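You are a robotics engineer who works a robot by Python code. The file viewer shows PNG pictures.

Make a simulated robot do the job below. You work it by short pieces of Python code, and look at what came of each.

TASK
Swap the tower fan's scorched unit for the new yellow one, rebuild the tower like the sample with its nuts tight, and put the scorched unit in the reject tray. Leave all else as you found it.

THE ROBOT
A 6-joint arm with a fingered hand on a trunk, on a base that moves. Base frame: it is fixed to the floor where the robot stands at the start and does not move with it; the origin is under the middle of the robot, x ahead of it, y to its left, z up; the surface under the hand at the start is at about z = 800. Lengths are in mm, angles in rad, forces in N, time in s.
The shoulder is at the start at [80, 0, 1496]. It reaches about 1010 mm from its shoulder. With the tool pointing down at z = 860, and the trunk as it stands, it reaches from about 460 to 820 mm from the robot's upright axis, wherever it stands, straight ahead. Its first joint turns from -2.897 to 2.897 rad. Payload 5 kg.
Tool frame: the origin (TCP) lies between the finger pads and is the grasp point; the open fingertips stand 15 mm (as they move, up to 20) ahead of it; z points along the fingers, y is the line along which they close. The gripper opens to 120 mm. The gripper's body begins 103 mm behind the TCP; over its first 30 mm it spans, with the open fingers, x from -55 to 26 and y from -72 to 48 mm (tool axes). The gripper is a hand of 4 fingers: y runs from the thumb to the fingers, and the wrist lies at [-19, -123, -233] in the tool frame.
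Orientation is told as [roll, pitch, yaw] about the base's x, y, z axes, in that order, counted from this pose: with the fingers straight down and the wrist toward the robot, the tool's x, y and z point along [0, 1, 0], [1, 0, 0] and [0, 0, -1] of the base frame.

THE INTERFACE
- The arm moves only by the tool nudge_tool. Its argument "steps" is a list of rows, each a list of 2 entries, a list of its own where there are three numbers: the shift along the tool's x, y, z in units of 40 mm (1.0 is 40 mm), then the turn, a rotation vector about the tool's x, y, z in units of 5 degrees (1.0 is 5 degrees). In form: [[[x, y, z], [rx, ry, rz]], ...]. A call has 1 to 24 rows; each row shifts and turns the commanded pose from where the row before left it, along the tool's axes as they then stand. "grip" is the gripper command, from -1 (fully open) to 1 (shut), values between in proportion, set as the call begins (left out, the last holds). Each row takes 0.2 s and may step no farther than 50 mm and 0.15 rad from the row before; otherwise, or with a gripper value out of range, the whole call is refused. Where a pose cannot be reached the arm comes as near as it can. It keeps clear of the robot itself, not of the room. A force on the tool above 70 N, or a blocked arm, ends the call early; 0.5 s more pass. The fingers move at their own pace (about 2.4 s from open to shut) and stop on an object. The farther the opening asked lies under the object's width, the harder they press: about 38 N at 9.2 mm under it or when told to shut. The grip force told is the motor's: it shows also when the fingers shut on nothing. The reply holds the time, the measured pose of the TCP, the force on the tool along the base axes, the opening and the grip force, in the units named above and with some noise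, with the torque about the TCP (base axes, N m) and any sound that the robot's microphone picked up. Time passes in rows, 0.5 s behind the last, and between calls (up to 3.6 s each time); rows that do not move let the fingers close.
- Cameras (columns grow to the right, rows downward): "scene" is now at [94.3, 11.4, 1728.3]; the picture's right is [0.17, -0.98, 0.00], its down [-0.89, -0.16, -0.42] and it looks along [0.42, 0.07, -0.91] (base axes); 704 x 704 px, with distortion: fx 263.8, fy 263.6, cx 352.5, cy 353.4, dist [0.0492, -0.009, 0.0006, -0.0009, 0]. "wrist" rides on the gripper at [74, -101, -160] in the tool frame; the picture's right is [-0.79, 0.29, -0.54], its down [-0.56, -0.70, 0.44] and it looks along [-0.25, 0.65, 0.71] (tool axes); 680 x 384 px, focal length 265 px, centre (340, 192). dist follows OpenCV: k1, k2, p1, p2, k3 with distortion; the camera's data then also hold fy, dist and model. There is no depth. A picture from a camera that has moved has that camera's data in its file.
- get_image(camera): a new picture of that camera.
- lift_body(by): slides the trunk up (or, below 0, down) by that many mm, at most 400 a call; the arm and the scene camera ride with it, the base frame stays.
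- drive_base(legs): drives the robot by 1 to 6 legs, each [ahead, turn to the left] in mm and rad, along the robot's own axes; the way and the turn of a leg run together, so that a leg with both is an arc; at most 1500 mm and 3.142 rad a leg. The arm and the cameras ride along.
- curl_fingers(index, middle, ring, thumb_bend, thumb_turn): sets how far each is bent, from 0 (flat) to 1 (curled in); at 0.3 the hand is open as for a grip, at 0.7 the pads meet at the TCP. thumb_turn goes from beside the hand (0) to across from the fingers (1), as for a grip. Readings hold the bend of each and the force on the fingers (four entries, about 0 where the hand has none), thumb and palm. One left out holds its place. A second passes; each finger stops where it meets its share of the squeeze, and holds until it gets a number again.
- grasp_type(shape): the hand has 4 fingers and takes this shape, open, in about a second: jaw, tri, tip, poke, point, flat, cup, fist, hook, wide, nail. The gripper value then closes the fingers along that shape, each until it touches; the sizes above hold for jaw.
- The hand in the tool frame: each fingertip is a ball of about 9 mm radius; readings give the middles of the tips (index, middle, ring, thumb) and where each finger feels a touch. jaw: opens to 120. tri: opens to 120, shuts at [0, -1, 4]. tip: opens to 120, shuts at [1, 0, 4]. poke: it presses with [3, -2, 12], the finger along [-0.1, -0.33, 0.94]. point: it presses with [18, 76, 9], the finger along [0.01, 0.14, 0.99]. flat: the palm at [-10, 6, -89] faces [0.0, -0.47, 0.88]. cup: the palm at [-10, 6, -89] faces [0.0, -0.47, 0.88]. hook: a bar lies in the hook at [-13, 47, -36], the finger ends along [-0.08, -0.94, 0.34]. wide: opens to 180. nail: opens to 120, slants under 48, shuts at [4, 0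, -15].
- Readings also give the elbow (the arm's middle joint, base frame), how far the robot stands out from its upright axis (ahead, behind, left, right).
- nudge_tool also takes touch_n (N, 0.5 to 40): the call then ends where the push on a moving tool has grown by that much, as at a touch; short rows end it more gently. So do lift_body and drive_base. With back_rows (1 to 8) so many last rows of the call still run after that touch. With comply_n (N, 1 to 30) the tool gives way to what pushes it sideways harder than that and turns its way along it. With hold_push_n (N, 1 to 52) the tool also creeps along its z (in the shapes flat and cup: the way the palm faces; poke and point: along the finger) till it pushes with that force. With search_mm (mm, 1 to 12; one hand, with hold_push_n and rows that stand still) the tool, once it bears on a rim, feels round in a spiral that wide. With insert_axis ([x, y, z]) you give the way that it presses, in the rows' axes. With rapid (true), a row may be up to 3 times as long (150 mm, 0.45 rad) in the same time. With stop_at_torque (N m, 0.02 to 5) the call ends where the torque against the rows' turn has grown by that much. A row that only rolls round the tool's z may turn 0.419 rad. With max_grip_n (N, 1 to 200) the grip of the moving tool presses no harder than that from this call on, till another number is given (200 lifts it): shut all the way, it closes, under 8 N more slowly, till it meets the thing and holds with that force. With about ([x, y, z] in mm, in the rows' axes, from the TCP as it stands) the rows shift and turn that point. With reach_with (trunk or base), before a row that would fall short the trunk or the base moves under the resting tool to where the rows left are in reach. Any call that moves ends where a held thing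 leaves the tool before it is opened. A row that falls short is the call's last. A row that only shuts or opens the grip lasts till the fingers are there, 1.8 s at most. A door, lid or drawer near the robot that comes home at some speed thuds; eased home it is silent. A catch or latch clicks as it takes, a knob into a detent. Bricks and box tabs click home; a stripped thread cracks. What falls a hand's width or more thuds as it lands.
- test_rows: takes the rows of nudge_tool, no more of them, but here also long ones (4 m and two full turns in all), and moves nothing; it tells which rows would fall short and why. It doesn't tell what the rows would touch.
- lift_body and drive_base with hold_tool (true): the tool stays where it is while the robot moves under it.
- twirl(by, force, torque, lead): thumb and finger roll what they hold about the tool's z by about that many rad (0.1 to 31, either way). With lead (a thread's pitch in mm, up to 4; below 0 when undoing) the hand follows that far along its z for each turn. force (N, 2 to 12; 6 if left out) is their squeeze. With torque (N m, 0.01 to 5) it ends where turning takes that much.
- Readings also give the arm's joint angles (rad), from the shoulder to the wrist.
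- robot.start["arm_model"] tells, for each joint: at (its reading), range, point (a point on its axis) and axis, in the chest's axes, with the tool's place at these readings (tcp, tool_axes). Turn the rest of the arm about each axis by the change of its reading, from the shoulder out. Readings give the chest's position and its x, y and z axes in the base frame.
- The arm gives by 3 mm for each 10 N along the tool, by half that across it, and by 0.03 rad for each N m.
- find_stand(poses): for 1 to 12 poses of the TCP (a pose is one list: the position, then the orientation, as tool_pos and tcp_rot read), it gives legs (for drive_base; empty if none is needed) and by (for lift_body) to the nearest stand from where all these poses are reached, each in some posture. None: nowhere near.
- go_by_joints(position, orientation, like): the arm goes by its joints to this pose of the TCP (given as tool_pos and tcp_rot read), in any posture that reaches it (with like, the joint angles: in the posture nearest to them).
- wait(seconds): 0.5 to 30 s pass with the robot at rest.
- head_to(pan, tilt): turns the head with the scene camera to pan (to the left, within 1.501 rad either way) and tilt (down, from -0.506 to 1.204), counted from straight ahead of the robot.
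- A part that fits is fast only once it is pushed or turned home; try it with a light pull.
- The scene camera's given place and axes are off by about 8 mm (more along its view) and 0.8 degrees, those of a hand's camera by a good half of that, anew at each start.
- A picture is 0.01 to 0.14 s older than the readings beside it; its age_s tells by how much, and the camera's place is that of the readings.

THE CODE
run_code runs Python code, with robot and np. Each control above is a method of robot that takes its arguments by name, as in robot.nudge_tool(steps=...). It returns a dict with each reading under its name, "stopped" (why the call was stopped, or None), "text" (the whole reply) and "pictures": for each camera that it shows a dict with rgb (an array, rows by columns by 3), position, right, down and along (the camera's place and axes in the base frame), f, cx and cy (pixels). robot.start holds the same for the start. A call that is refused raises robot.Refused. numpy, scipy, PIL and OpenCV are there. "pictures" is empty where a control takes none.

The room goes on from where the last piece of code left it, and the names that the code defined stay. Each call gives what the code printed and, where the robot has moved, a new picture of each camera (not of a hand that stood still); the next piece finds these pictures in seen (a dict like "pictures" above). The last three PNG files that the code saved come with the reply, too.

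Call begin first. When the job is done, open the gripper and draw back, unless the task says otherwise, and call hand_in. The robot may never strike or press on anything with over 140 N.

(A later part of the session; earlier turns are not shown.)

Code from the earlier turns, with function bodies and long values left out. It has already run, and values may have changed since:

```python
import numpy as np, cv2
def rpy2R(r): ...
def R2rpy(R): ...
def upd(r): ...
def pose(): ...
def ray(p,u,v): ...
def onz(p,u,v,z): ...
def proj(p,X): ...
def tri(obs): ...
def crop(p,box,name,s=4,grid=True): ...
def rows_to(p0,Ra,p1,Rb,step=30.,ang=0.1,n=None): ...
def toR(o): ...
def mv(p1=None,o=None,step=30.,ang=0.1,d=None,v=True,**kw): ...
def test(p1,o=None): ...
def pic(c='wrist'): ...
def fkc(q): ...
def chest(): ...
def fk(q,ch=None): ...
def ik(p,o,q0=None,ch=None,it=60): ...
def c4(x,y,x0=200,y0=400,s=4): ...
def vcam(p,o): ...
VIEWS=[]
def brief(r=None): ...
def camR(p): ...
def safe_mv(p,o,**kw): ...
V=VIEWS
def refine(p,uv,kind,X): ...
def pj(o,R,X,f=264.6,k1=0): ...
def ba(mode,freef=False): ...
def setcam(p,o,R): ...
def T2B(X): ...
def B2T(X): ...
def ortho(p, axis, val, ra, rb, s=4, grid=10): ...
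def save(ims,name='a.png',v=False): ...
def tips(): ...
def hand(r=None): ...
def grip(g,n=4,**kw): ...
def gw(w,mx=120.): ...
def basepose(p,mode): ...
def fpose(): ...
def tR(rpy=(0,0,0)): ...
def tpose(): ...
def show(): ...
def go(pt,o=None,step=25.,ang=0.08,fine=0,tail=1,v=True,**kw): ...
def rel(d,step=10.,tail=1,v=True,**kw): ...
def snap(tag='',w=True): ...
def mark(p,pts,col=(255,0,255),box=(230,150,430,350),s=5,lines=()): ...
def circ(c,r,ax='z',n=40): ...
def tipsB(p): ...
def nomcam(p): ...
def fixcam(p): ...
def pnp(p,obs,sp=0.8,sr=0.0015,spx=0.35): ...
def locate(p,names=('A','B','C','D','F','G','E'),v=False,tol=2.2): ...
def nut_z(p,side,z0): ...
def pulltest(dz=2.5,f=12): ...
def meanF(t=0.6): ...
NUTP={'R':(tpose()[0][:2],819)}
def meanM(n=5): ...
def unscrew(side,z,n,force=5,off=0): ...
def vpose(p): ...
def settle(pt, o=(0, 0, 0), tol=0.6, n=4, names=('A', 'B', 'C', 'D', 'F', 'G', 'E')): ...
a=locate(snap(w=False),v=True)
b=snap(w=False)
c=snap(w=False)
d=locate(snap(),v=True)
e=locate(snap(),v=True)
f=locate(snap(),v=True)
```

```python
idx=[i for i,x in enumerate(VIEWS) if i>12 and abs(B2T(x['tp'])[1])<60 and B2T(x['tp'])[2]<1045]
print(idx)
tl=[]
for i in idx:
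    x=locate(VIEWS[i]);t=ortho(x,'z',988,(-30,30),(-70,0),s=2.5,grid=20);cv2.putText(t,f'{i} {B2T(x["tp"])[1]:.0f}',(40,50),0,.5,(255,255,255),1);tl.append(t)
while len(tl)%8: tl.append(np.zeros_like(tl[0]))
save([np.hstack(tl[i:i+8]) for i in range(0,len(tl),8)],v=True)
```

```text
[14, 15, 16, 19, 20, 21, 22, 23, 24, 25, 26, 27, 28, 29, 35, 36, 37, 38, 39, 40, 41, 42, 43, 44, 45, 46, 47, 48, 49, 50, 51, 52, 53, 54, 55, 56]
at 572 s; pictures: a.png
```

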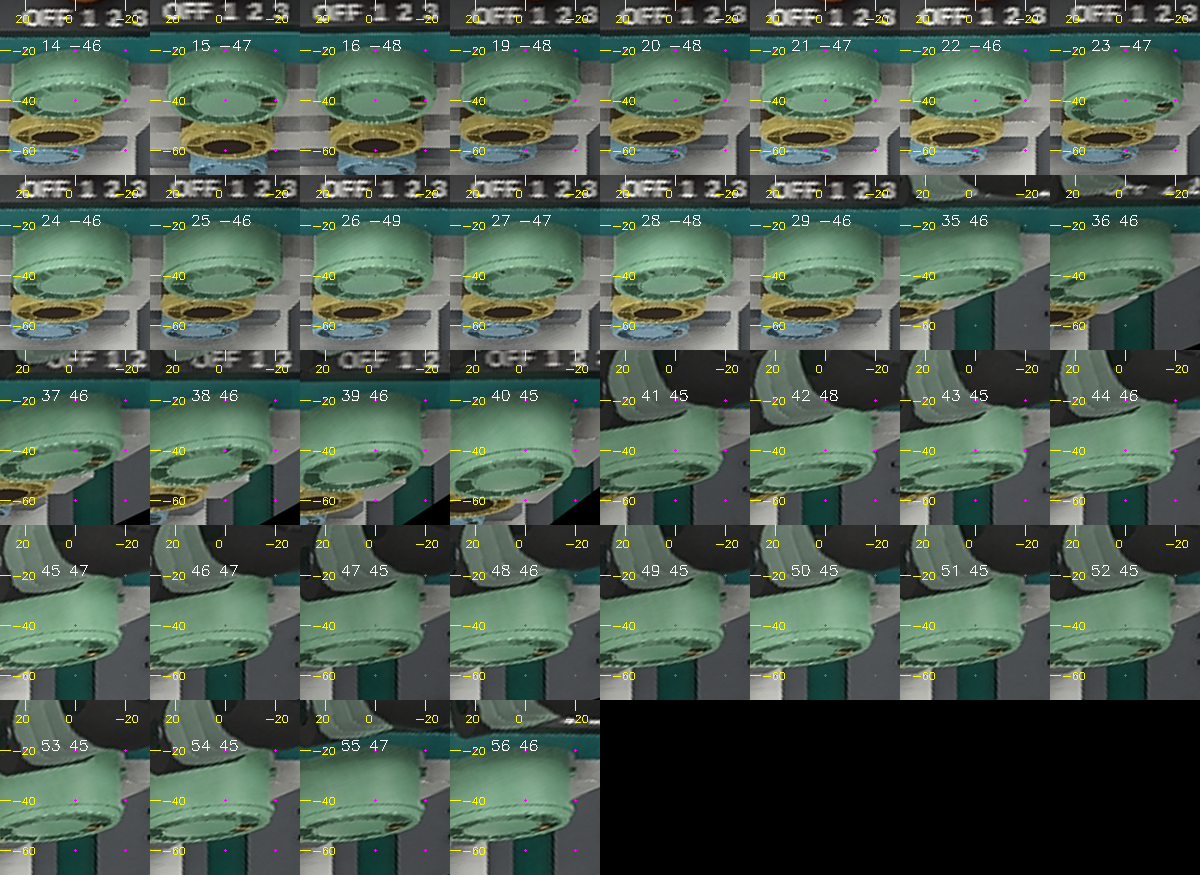

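```python
upd(robot.grasp_type(shape='tri'));grip(gw(64),5,max_grip_n=200)
go([0.5,0,1075],[0,0,0],v=False)
go([0.5,0,1035],[0,0,0],step=10,fine=1)
go([0.5,0,1011],[0,0,0],step=5,touch_n=3)
c=settle([0,0,1010],tol=0.9)
grip(1,8,max_grip_n=8);show();hand()
a=locate(snap(w=False))
def box(c,h,R=np.eye(3)):
    c=np.array(c,float);s=np.array([[-1,-1],[1,-1],[1,1],[-1,1],[-1,-1]])
    top=np.c_[s*h[:2],np.full(5,h[2])];bot=np.c_[s*h[:2],np.full(5,-h[2])]
    L=[top,bot]+[np.array([top[i],bot[i]]) for i in range(4)]
    return [T2B(l@R.T+c) for l in L]
CAPH=np.array([22,58,14.7])
save([mark(x,tipsB(x),lines=box([-.3,0,996.3],CAPH)[:1],box=(250,160,400,340),s=4) for x in (c,a)])
```

```text
T [   1.8   -0.4 1035. ] [ 0.007 -0.003 -0.005] F [-0.   0.7  0. ] M [0.01, -0.02, 0.02] w 64.6 ff 0.2 [0.0, 0.1, 0.0, 0.0, 0.0, 0.1] t 578.7 stop None
T [   0.6    1.2 1012. ] [-0.002 -0.004  0.006] F [ 0.2 -0.   0.4] M [-0.03, 0.03, -0.03] w 64.6 ff 0.0 [0.0, 0.0, 0.0, 0.0, 0.1, 0.0] t 580.1 stop None
settled 2 [   0.2   -0.2 1010.3] [ 0.004 -0.001 -0.   ]
T [   1.6    0.9 1011. ] [ 0.003 -0.001  0.   ] F [ 1.3 -0.2  0.4] M [-0.02, -0.03, 0.02] w 39.4 ff 7.9 [4.6, 3.8, 0.1, 0.1, 6.5, 0.0] t 584.6 stop None
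   >> mean force: [1.33, 0.0, 0.12]
   >> touch: [[10.9, 21.5, 5.3], [-11.4, 21.1, 4.9], -, [0.2, -22.3, 3.6]]
tri w 39.4 ff 7.9 bend [0.57, 0.57, 1.0, 0.56, 1.0] tips [[11.2, 27.7, 5.2], [-11.7, 27.7, 5.3], [-33.0, -5.3, -77.3], [0.0, -30.4, 3.0]] forces [4.6, 3.8, 0.1, 0.1, 6.5, 0.0]
at 585 s; pictures: scene, wrist, a.png
```

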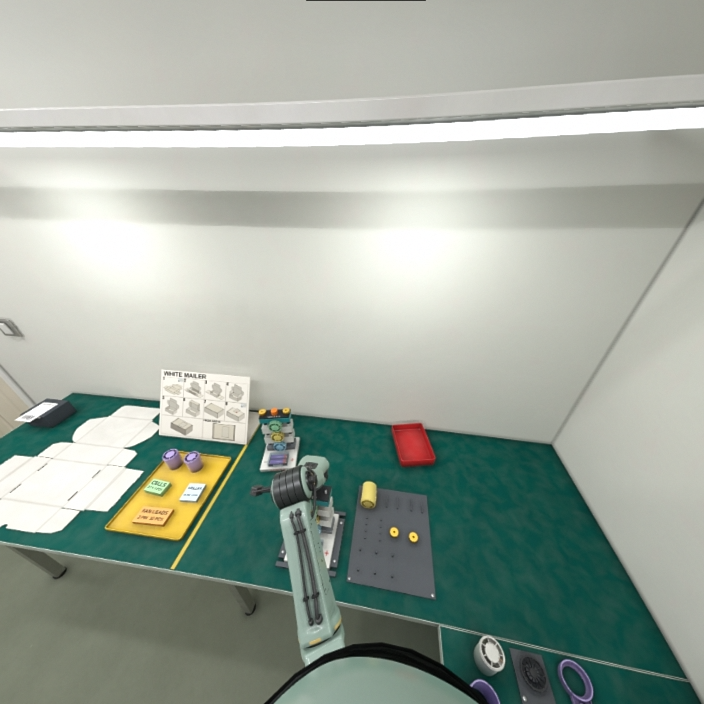

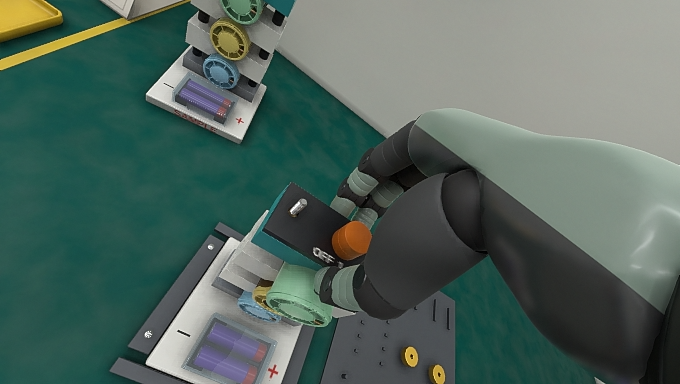

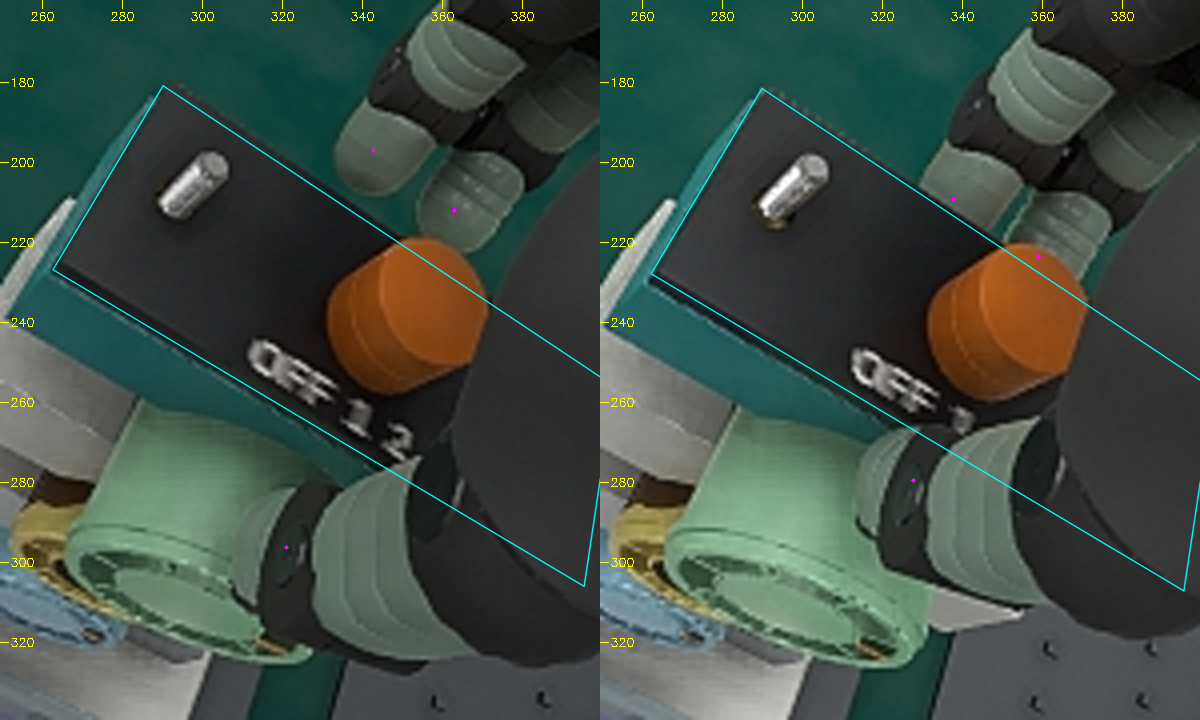

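```python
grip(gw(54),3);rel([0,0,-2.5],step=1.25)
grip(1,7,max_grip_n=8);show();CAP0=locate(snap(w=False));print(vpose(CAP0))
for k in range(3): rel([0,0,4],step=2,tail=2)
a=locate(snap(w=False))
save([mark(x,tipsB(x),lines=box([-.3,0,996.3+dz],CAPH)[:1],box=(250,160,400,340),s=4) for x,dz in ((CAP0,0),(a,12))])
```

```text
T [   1.     0.7 1009.7] [ 0.003 -0.    -0.   ] F [-0.3  1.   0.4] M [0.0, 0.04, 0.06] w 54.1 ff 0.0 [0.1, 0.0, 0.0, 0.0, 0.0, 0.0] t 587.9 stop None
T [   1.5    0.9 1009.4] [ 0.003 -0.001  0.   ] F [ 1.6 -0.7 -0.2] M [0.0, -0.01, -0.03] w 39.1 ff 8.0 [3.8, 5.1, 0.0, 0.0, 7.1, 0.1] t 590.3 stop None
   >> mean force: [1.21, -0.04, 0.18]
   >> touch: [[12.4, 21.4, 3.9], [-11.2, 21.6, 3.8], -, [-0.1, -22.1, 2.5]]
(array([   0.94515096,    0.01447232, 1008.42682794]), array([ 0.00298219, -0.00067461, -0.0004824 ]))
T [   2.1    1.1 1013.1] [ 0.004 -0.002  0.   ] F [ 1.7 -0.2 -0.9] M [0.0, -0.01, -0.01] w 39.1 ff 7.6 [3.7, 4.5, 0.1, 0.0, 6.8, 0.0] t 591.4 stop None
   >> mean force: [2.45, -0.03, -1.54]
   >> touch: [[11.6, 20.8, 3.1], [-10.9, 21.2, 4.4], -, [0.1, -23.0, 3.1]]
T [   1.6    0.9 1017.3] [ 0.003 -0.001 -0.   ] F [ 2.8 -0.7 -0.8] M [-0.03, -0.04, -0.01] w 38.8 ff 7.6 [4.0, 4.8, 0.0, 0.0, 6.3, 0.0] t 592.3 stop None
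   >> mean force: [2.57, 0.41, -1.48]
   >> touch: [[12.7, 21.6, 3.8], [-10.6, 21.3, 4.1], -, [1.0, -23.0, 2.3]]
T [   1.8    0.9 1020.7] [ 0.004 -0.002  0.   ] F [ 3.2  0.5 -1.6] M [0.0, -0.03, 0.02] w 38.8 ff 8.1 [4.0, 4.8, 0.0, 0.0, 6.0, 0.0] t 593.2 stop None
   >> mean force: [2.86, 0.35, -1.43]
   >> touch: [[11.0, 20.9, 4.1], [-10.9, 21.4, 3.8], -, [0.0, -23.2, 2.6]]
at 593 s; pictures: scene, wrist, a.png
```

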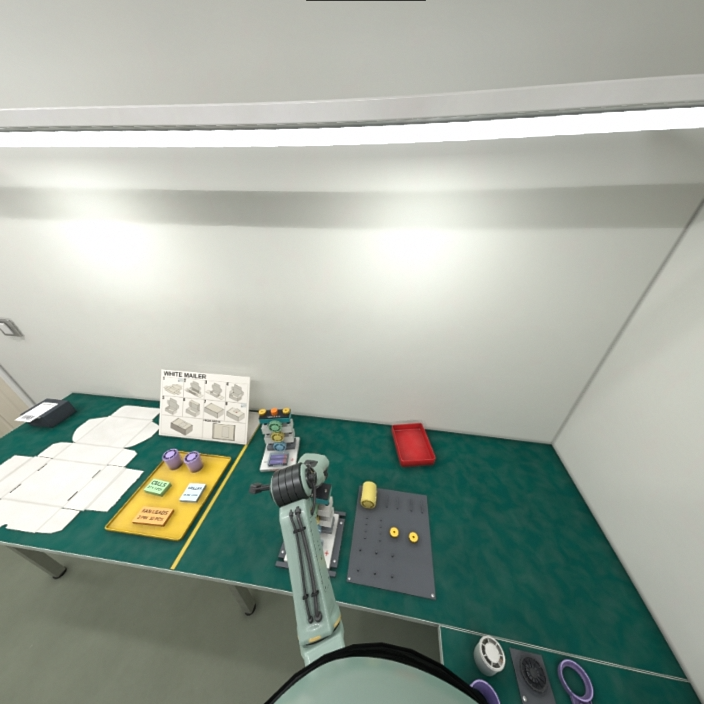

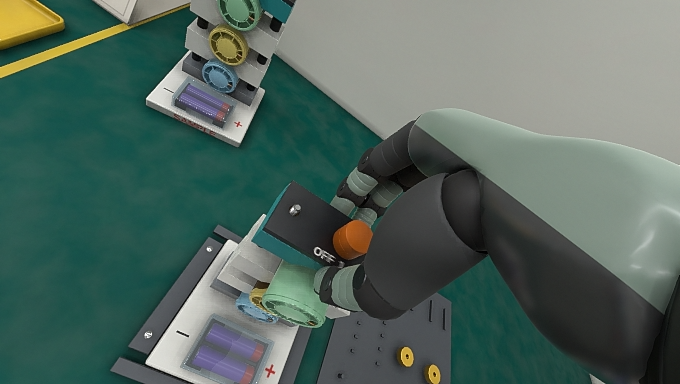

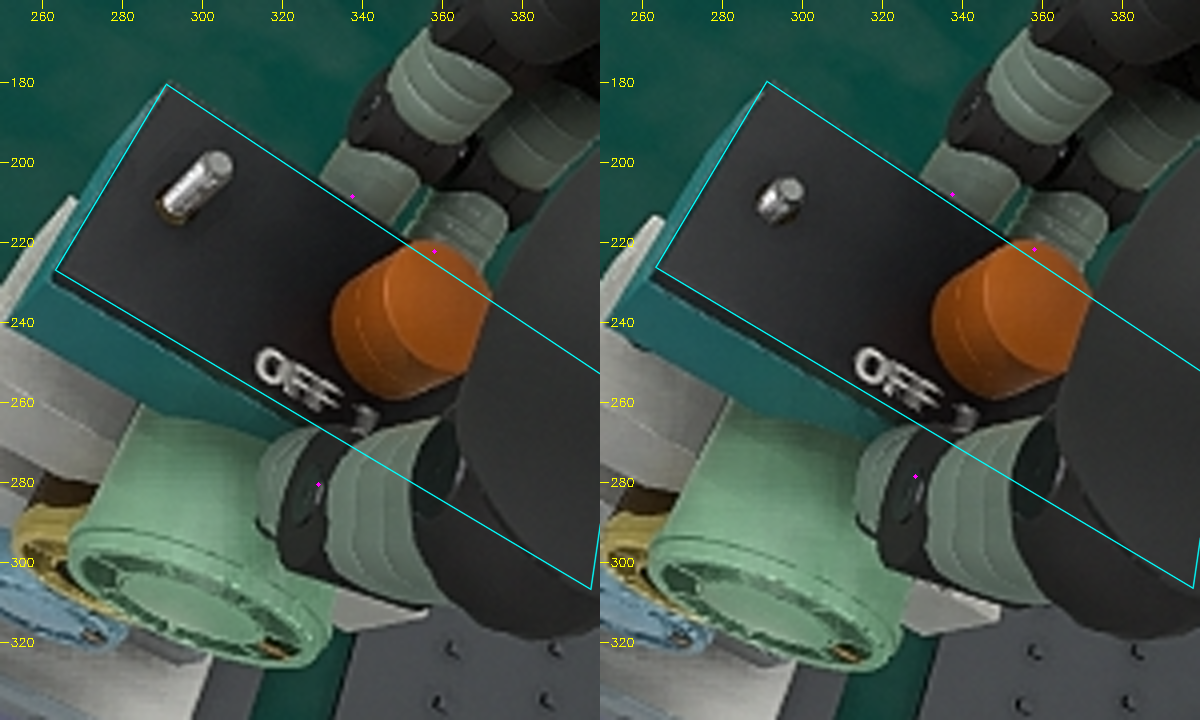

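```python
rel([1.5,0,4],step=2,tail=2)
rel([0,0,12],step=3,tail=2)
rel([0,0,12],step=3,tail=2)
rel([0,0,12],step=3,tail=2)
a=locate(snap(w=False));print(vpose(a))
rel([0,0,20],step=5,tail=2)
CAP1=b=locate(snap(w=False));print(vpose(b))
save([mark(x,tipsB(x),box=(220,160,400,340),s=3) for x in (a,b)])
```

```text
T [   2.9    1.2 1025.6] [ 0.004 -0.002  0.001] F [-0.2  0.6 -0.2] M [-0.03, -0.04, 0.01] w 38.6 ff 7.9 [3.5, 3.5, 0.0, 0.0, 7.2, 0.0] t 594.3 stop None
   >> mean force: [0.07, -0.6, -0.99]
   >> touch: [[13.2, 21.1, 3.3], [-12.5, 20.9, 4.0], -, [0.4, -23.1, 3.0]]
T [   2.6    0.6 1037.5] [ 0.004 -0.002 -0.001] F [ 0.7  0.1 -1.1] M [-0.03, -0.06, -0.01] w 38.6 ff 8.3 [3.4, 3.6, 0.0, 0.1, 7.1, 0.0] t 595.6 stop None
   >> mean force: [-0.28, -0.16, -0.68]
   >> touch: [[12.0, 21.3, 3.7], [-12.4, 21.0, 4.1], -, [0.0, -23.1, 3.7]]
T [   2.3    0.7 1049.4] [ 0.004 -0.001 -0.   ] F [-0.7  0.4 -0.7] M [-0.01, 0.02, -0.05] w 38.6 ff 8.2 [3.5, 3.3, 0.1, 0.1, 7.1, 0.0] t 596.9 stop None
   >> mean force: [-0.27, -0.31, -0.96]
   >> touch: [[11.9, 20.3, 3.7], [-12.5, 20.4, 4.5], -, [0.0, -23.4, 3.2]]
T [   1.7    0.1 1061.5] [ 0.003 -0.002  0.   ] F [ 0.  -0.7 -0.6] M [0.0, 0.02, 0.0] w 38.6 ff 8.3 [3.4, 3.4, 0.0, 0.0, 7.1, 0.0] t 598.2 stop None
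   >> mean force: [-0.53, 0.06, -0.35]
   >> touch: [[11.3, 21.0, 3.8], [-12.8, 21.1, 3.7], -, [-0.2, -23.9, 3.0]]
(array([   0.8708012 ,   -0.39467683, 1060.20043441]), array([ 0.00317822, -0.00051013, -0.00141338]))
T [   2.8    0.4 1081.4] [ 0.004 -0.002 -0.001] F [ 0.3 -0.2 -1.7] M [0.01, 0.03, 0.01] w 38.6 ff 7.9 [3.4, 3.4, 0.1, 0.0, 7.0, 0.0] t 599.5 stop None
   >> mean force: [-0.47, 0.0, -0.4]
   >> touch: [[12.1, 20.8, 4.5], [-12.2, 21.1, 3.5], -, [0.6, -23.5, 2.9]]
(array([   2.00755937,   -0.18123778, 1080.47052478]), array([ 0.00385622, -0.0010615 , -0.0017383 ]))
at 600 s; pictures: scene, wrist, a.png
```

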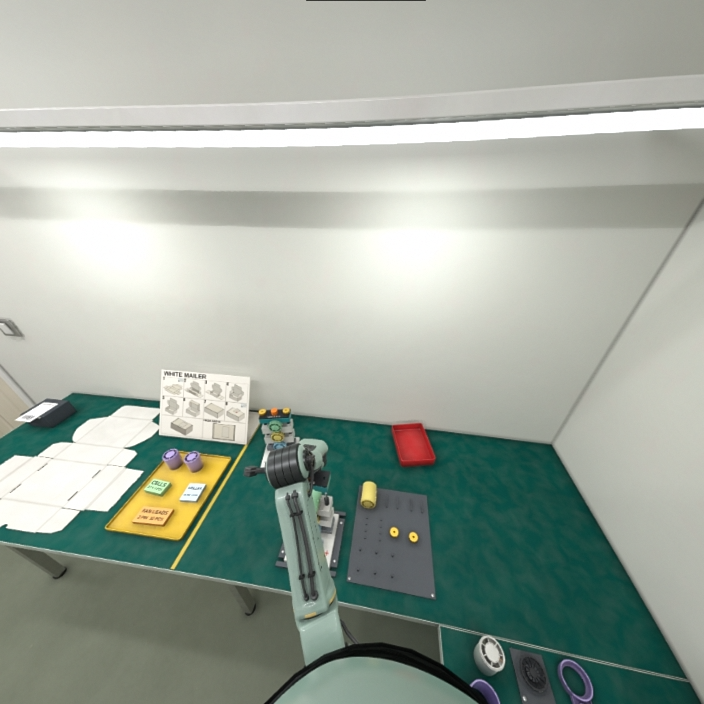

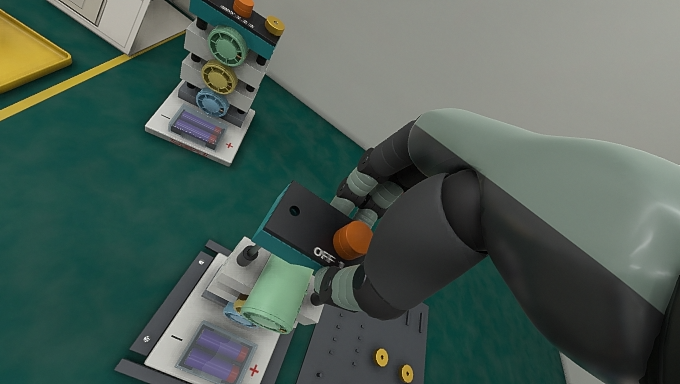

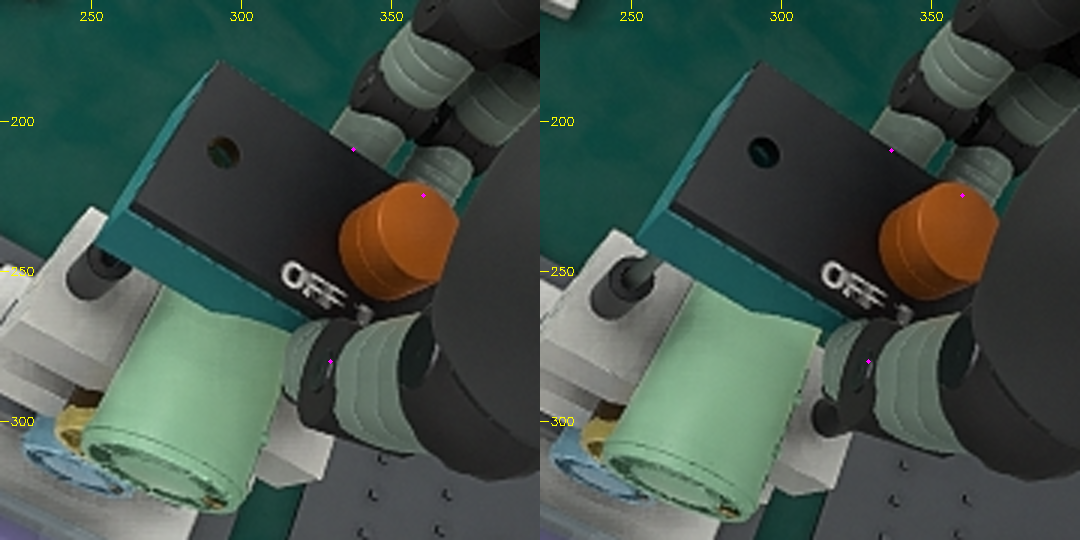

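```python
go([70,185,1081],[0,0,0],step=20)
go([70,185,900],[0,0,0],step=20)
a=snap(w=False)
go([70,185,842],[0,0,0],step=12,fine=1,touch_n=4)
r=rel([0,0,-20],step=1,touch_n=2,tail=0);print(meanF())
b=snap(w=False)
save([mark(x,tipsB(x),box=(220,160,400,340),s=3) for x in (a,b)])
```

```text
T [  68.2  186.2 1082.4] [ 0.004 -0.002 -0.   ] F [-0.7 -0.6 -0.8] M [-0.02, -0.01, -0.02] w 36.7 ff 8.3 [3.5, 3.3, 0.0, 0.0, 7.1, 0.0] t 602.2 stop None
   >> touch: [[11.0, 20.0, 4.4], [-12.3, 21.3, 5.0], -, [-0.7, -23.4, 4.2]]
T [ 71.1 184.  897.7] [-0.001  0.002  0.   ] F [ 0.3 -0.5 -0.8] M [-0.01, 0.0, -0.02] w 36.1 ff 7.7 [4.0, 2.7, 0.1, 0.0, 6.8, 0.0] t 604.6 stop None
   >> touch: [[11.6, 20.5, 4.0], [-12.2, 21.2, 4.7], -, [-0.6, -22.9, 4.0]]
T [ 69.8 184.3 841.8] [-0.     0.002  0.001] F [ 0.7 -0.6 -0.9] M [0.01, 0.01, 0.01] w 36.3 ff 8.6 [3.4, 3.6, 0.1, 0.0, 7.0, 0.1] t 607.8 stop None
   >> touch: [[10.8, 20.2, 4.1], [-10.6, 21.0, 5.4], -, [0.3, -24.0, 3.4]]
T [ 68.8 185.1 828.9] [-0.     0.003 -0.   ] F [ 1.4 -1.4 -0.6] M [-0.02, 0.03, -0.01] w 37.2 ff 7.5 [3.3, 4.2, 0.0, 0.1, 7.4, 0.0] t 611.3 stop stopped in row 15: the force on the tool changed by as much as was asked; the commanded pose now lies on the row's line, as far along as the tool got
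   >> touch: [[10.9, 21.1, 3.6], [-10.9, 20.7, 4.9], -, [-0.9, -23.4, 4.0]]
   >> stopped in row 15: the force on the tool changed by as much as was asked; the commanded pose now lies on the row's line, as far along as the tool got
[-0.10320203 -0.28257626  0.43      ]
at 612 s; pictures: scene, wrist, a.png
```

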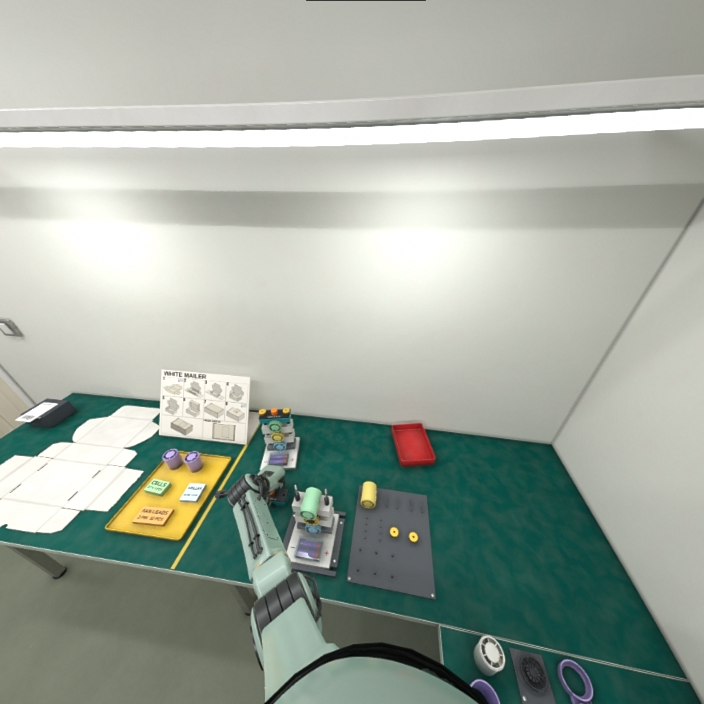

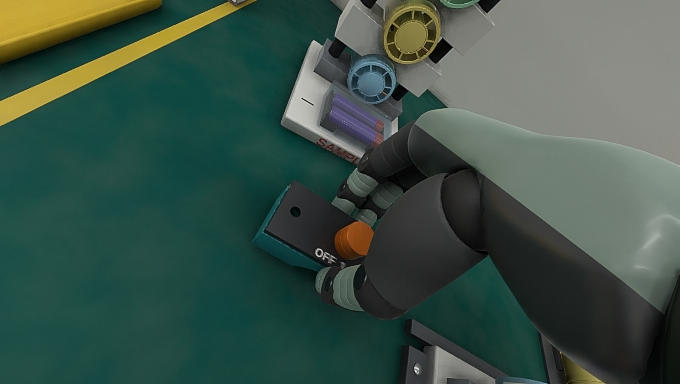

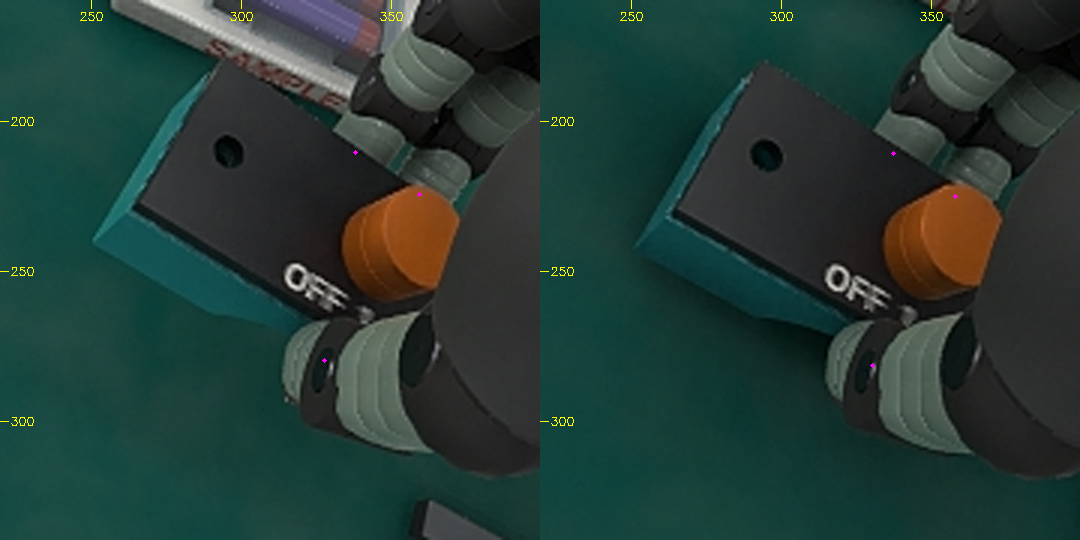

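```python
CAPP=tpose()[0];grip(gw(66),5);rel([0,0,50],step=10);CAPV=snap(w=False)
go([60,185,1085],[0,0,0],step=30,v=False)
upd(robot.grasp_type(shape='tip'));grip(gw(90),3,max_grip_n=200)
go([0,-70,1075],[0,0,0],step=30,v=False);f=locate(snap(),v=True)
go([60,-140,1080],[0,-0.2,1.3],step=30,v=False);e=locate(snap(),v=True)
go([80,-200,1000],[0,-0.55,1.3],step=30,v=False);d=locate(snap(),v=True)
save([ortho(d,'w',-46,(-60,50),(920,1045),s=5),ortho(d,'w',0,(-60,50),(920,1045),s=5)],'a.png')
save([ortho(x,'z',982,(-70,70),(-60,40),s=5) for x in (e,f)],'b.png',v=True)
```

```text
T [ 69.3 183.6 879.6] [-0.     0.001 -0.   ] F [-0.1 -0.2  0. ] M [0.01, 0.03, -0.02] w 65.6 ff 0.0 [0.0, 0.0, 0.1, 0.0, 0.0, 0.0] t 615.8 stop None
locate ['A', 'C', 'D', 'F', 'G'] [-0.42 -0.31 -0.27] [-0.3  0.3 -0.8] [[-0.1, -0.1], [0.1, 0.2], [1.6, -0.2], [-0.8, 0.2], [-0.1, -0.1]]
locate ['A', 'B', 'C', 'F', 'G', 'E'] [-0.2  -0.55 -0.33] [-1.7 -0.1  1. ] [[0.1, 0.1], [0.5, 0.0], [-0.4, 0.6], [-0.5, -0.5], [0.0, 0.0], [0.1, 0.0]]
locate ['A', 'B', 'F', 'G'] [ 0.18 -0.04  0.37] [ 0.3 -0.3  0.1] [[0.1, 0.2], [0.4, 0.0], [-0.5, -0.3], [-0.0, 0.0]]
at 630 s; pictures: scene, wrist, a.png, b.png
```

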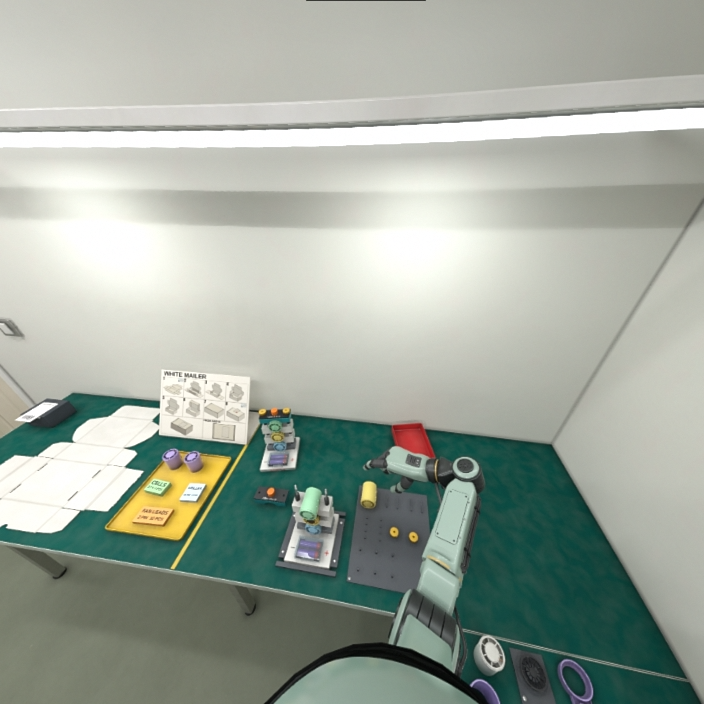

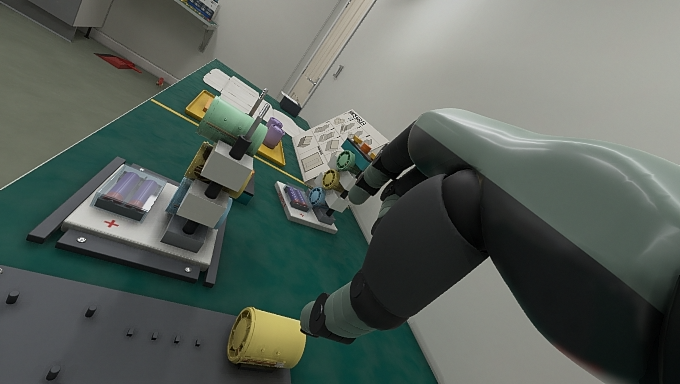

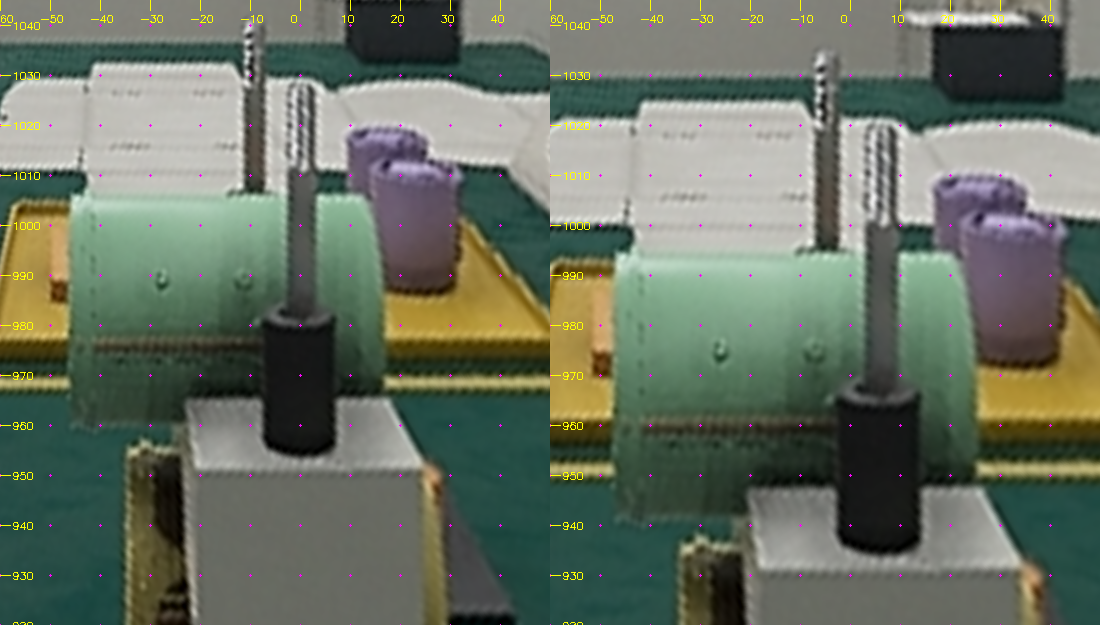

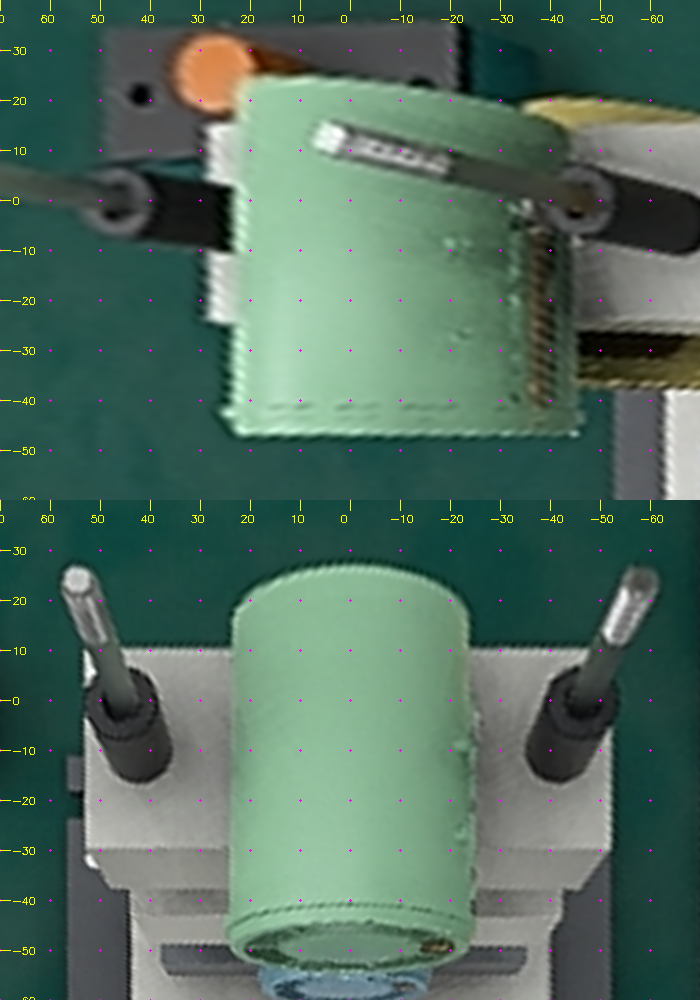

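```python
go([40,-150,1085],[0,0,0.3],step=30,v=False)
upd(robot.grasp_type(shape='tri'));grip(gw(92),3,max_grip_n=200)
UO=[-0.12,-0.015,0]
go([-10,0,1075],UO,step=25,v=False)
go([-10,0,1020],UO,step=10,fine=1,touch_n=3)
a=locate(snap(w=False));print(vpose(a))
go([-10,0,978],UO,step=5,touch_n=3)
c=settle([-10.3,0,978],UO,tol=0.9)
def cyl(c,r=25.5,h=35): 
    c=np.array(c,float);return [circ(c+[-h,0,0],r,'u'),circ(c+[h,0,0],r,'u')]
save([mark(x,tipsB(x),lines=cyl([-11.8,0,968.5]),box=(230,160,420,350),s=3) for x in (a,c)])
```

```text
T [ -10.2    1.7 1019.7] [-0.12  -0.015  0.002] F [ 0.1  0.2 -0.8] M [0.02, 0.0, 0.0] w 91.8 ff 0.1 [0.0, 0.1, 0.1, 0.0, 0.0, 0.0] t 640.9 stop None
(array([ -10.86201842,    1.34120698, 1020.12283694]), array([-0.11913125, -0.01572134,  0.00136792]))
T [ -9.7  -0.  977.7] [-0.12  -0.015 -0.007] F [ 0.6 -0.1 -0.7] M [0.0, 0.01, 0.0] w 91.8 ff 0.2 [0.0, 0.1, 0.1, 0.0, 0.1, 0.1] t 643.2 stop None
settled 1 [ -9.6  -0.  977.9] [-0.12  -0.015  0.   ]
at 644 s; pictures: scene, wrist, a.png
```

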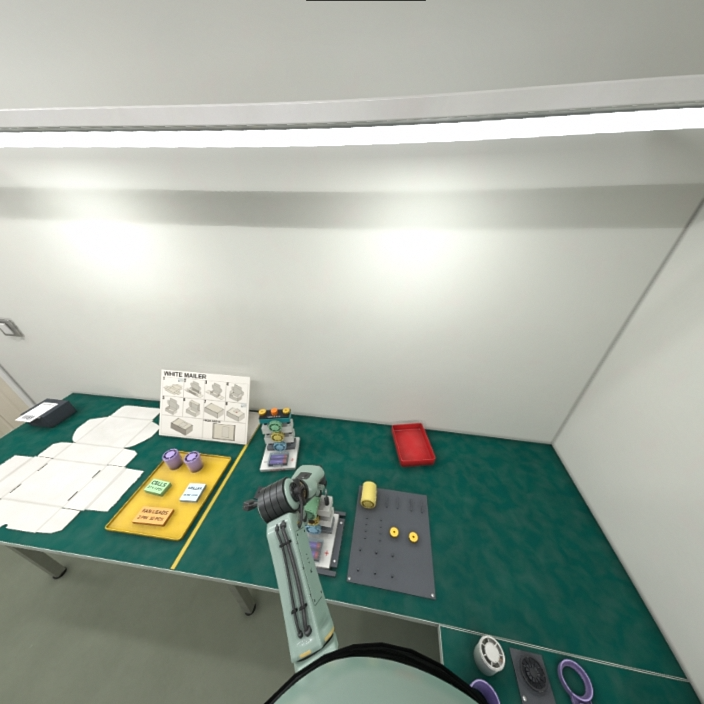

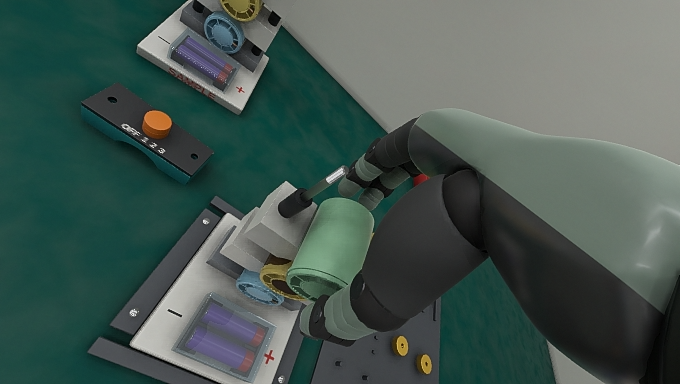

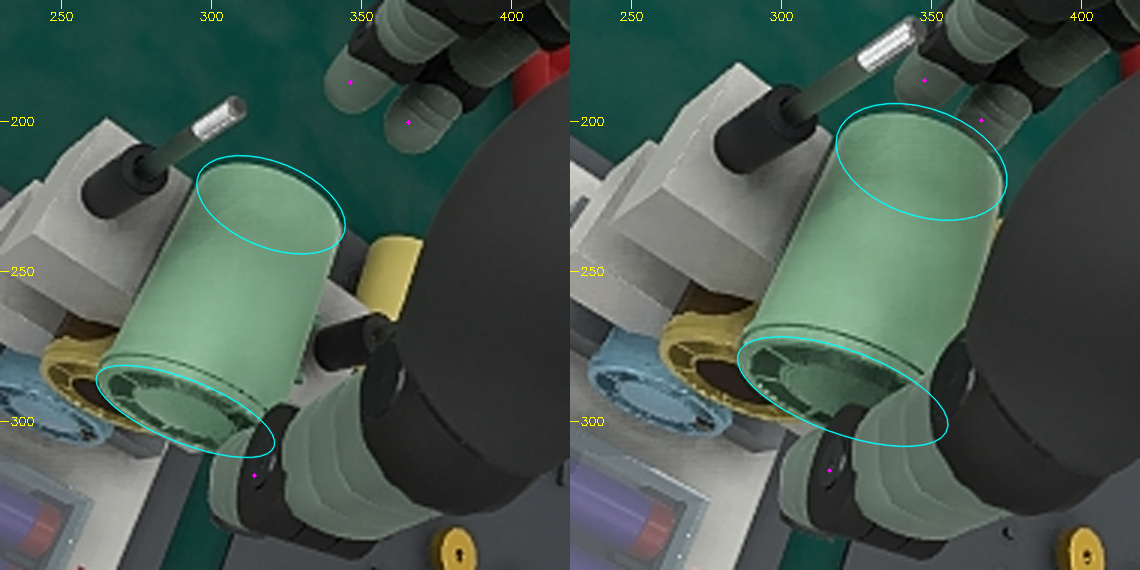

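```python
grip(1,8,max_grip_n=8);show();hand();G0=a=locate(snap(w=False));print(vpose(a))
rel([0,0,6],step=2,tail=2)
rel([0,0,24],step=4,tail=2);b=locate(snap(w=False));print(vpose(b))
save([mark(x,tipsB(x),lines=cyl([-12.3,0,968.5+dz],24.7,34),box=(230,160,420,350),s=3) for x,dz in ((a,0),(b,30))])
```

```text
T [ -8.2   0.5 977.8] [-0.119 -0.015  0.002] F [ 0.3 -0.2  0. ] M [0.03, 0.01, -0.03] w 62.1 ff 8.2 [3.5, 4.3, 0.0, 0.1, 7.9, 0.0] t 646.7 stop None
   >> mean force: [0.03, 0.12, -0.01]
   >> touch: [[10.7, 32.3, 4.7], [-11.2, 32.8, 5.6], -, [0.5, -36.2, 3.9]]
tri w 62.1 ff 8.2 bend [0.5, 0.5, 1.0, 0.49, 1.0] tips [[10.4, 39.1, 4.9], [-11.7, 38.6, 5.3], [-32.2, -6.1, -77.6], [1.2, -42.9, 2.8]] forces [3.5, 4.3, 0.0, 0.1, 7.9, 0.0]
(array([ -9.65224947,   0.19720259, 977.8947813 ]), array([-0.11897394, -0.01466349,  0.00044271]))
T [ -9.1   1.6 984.4] [-0.119 -0.016  0.002] F [-0.1  0.7 -0.3] M [-0.02, -0.03, 0.03] w 62.1 ff 8.2 [3.5, 4.1, 0.0, 0.1, 7.8, 0.1] t 647.8 stop None
   >> mean force: [-0.24, -0.6, -0.43]
   >> touch: [[10.9, 32.2, 5.3], [-11.4, 33.9, 5.6], -, [-0.8, -35.9, 4.0]]
T [  -8.7   -0.  1008.9] [-0.12  -0.014  0.002] F [ 1.   0.6 -0.2] M [0.01, 0.0, -0.02] w 62.1 ff 7.8 [3.5, 4.2, 0.1, 0.0, 7.8, 0.1] t 649.5 stop None
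   >> mean force: [0.17, 0.1, -0.57]
   >> touch: [[11.2, 31.9, 4.2], [-10.5, 33.3, 5.3], -, [-0.1, -36.4, 3.8]]
(array([  -9.42822225,    0.05627266, 1009.17106778]), array([-0.11900612, -0.0146805 ,  0.00088885]))
at 650 s; pictures: scene, wrist, a.png
```

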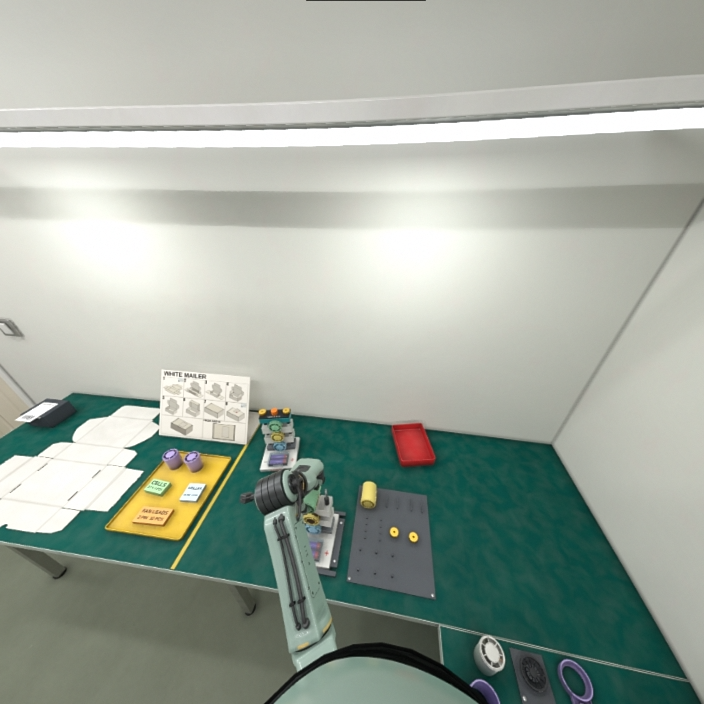

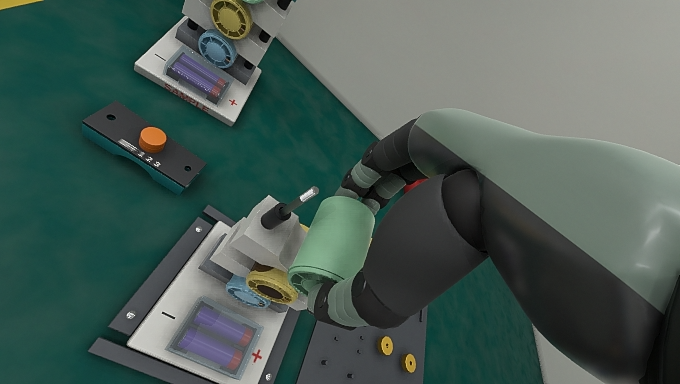

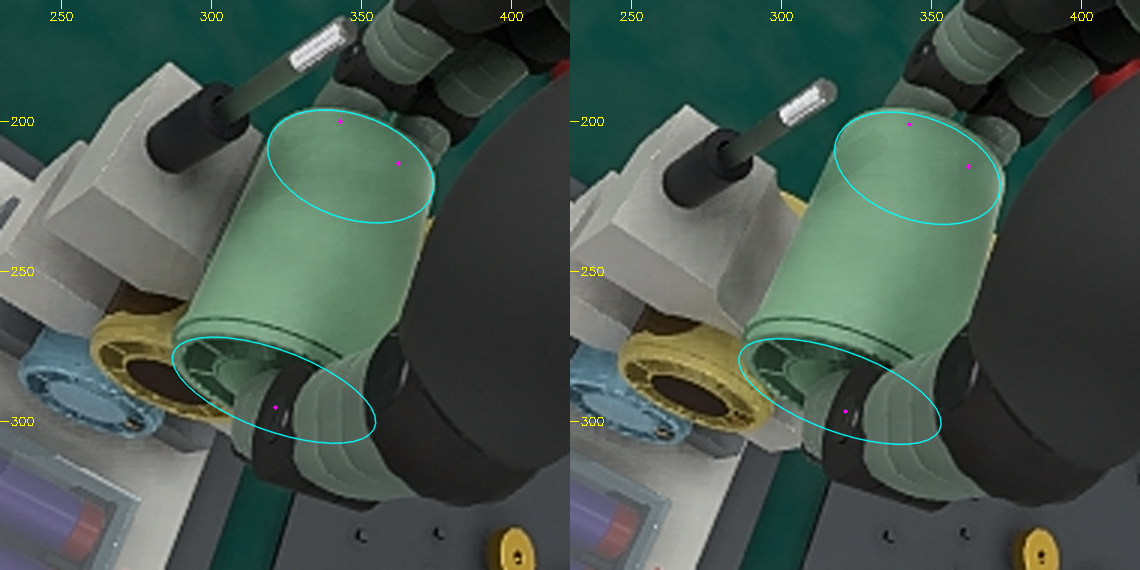

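```python
rel([0,0,80],step=12)
go([119,-249.7,1085],UO,step=22)
go([119,-249.7,900],UO,step=22,fine=1)
a=locate(snap(w=False),v=True);print(vpose(a))
RAILS=[l for w_ in(-231,-268.5,-316,-353.5) for l in box([117,w_,807],np.array([20,2.5,2]))[:1]]
save(mark(a,[],lines=RAILS+cyl([117,-165,830.5],24.7,34)+cyl([117,-249.7,830.5],24.7,34),box=(180,130,420,350),s=4))
```

```text
T [  -8.6    0.3 1089.7] [-0.118 -0.016  0.003] F [ 0.2  1.3 -0.4] M [-0.03, -0.05, 0.01] w 62.8 ff 8.2 [3.6, 4.1, 0.0, 0.0, 7.6, 0.0] t 651.3 stop None
   >> touch: [[11.3, 32.4, 4.5], [-11.2, 32.5, 4.6], -, [0.6, -36.1, 3.8]]
T [ 119.6 -248.9 1084.5] [-0.124 -0.02   0.003] F [-1.  -0.9 -0.7] M [-0.01, -0.02, 0.04] w 62.8 ff 7.8 [3.6, 4.0, 0.0, 0.1, 7.6, 0.0] t 654.5 stop None
   >> touch: [[11.7, 33.3, 5.4], [-10.8, 32.2, 4.6], -, [0.7, -35.1, 3.4]]
T [ 119.2 -250.3  900.6] [-0.117 -0.018 -0.006] F [-0.1 -0.1 -0.7] M [-0.02, 0.03, -0.01] w 62.7 ff 8.5 [3.6, 4.2, 0.0, 0.0, 7.8, 0.1] t 657.3 stop None
   >> touch: [[10.9, 32.2, 4.9], [-10.4, 32.5, 4.9], -, [0.9, -34.5, 4.1]]
locate [] [0. 0. 0.] [0. 0. 0.] []
(array([ 118.77037636, -250.73496092,  900.81615759]), array([-0.11595627, -0.01670613, -0.00560305]))
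at 657 s; pictures: scene, wrist, a.png
```

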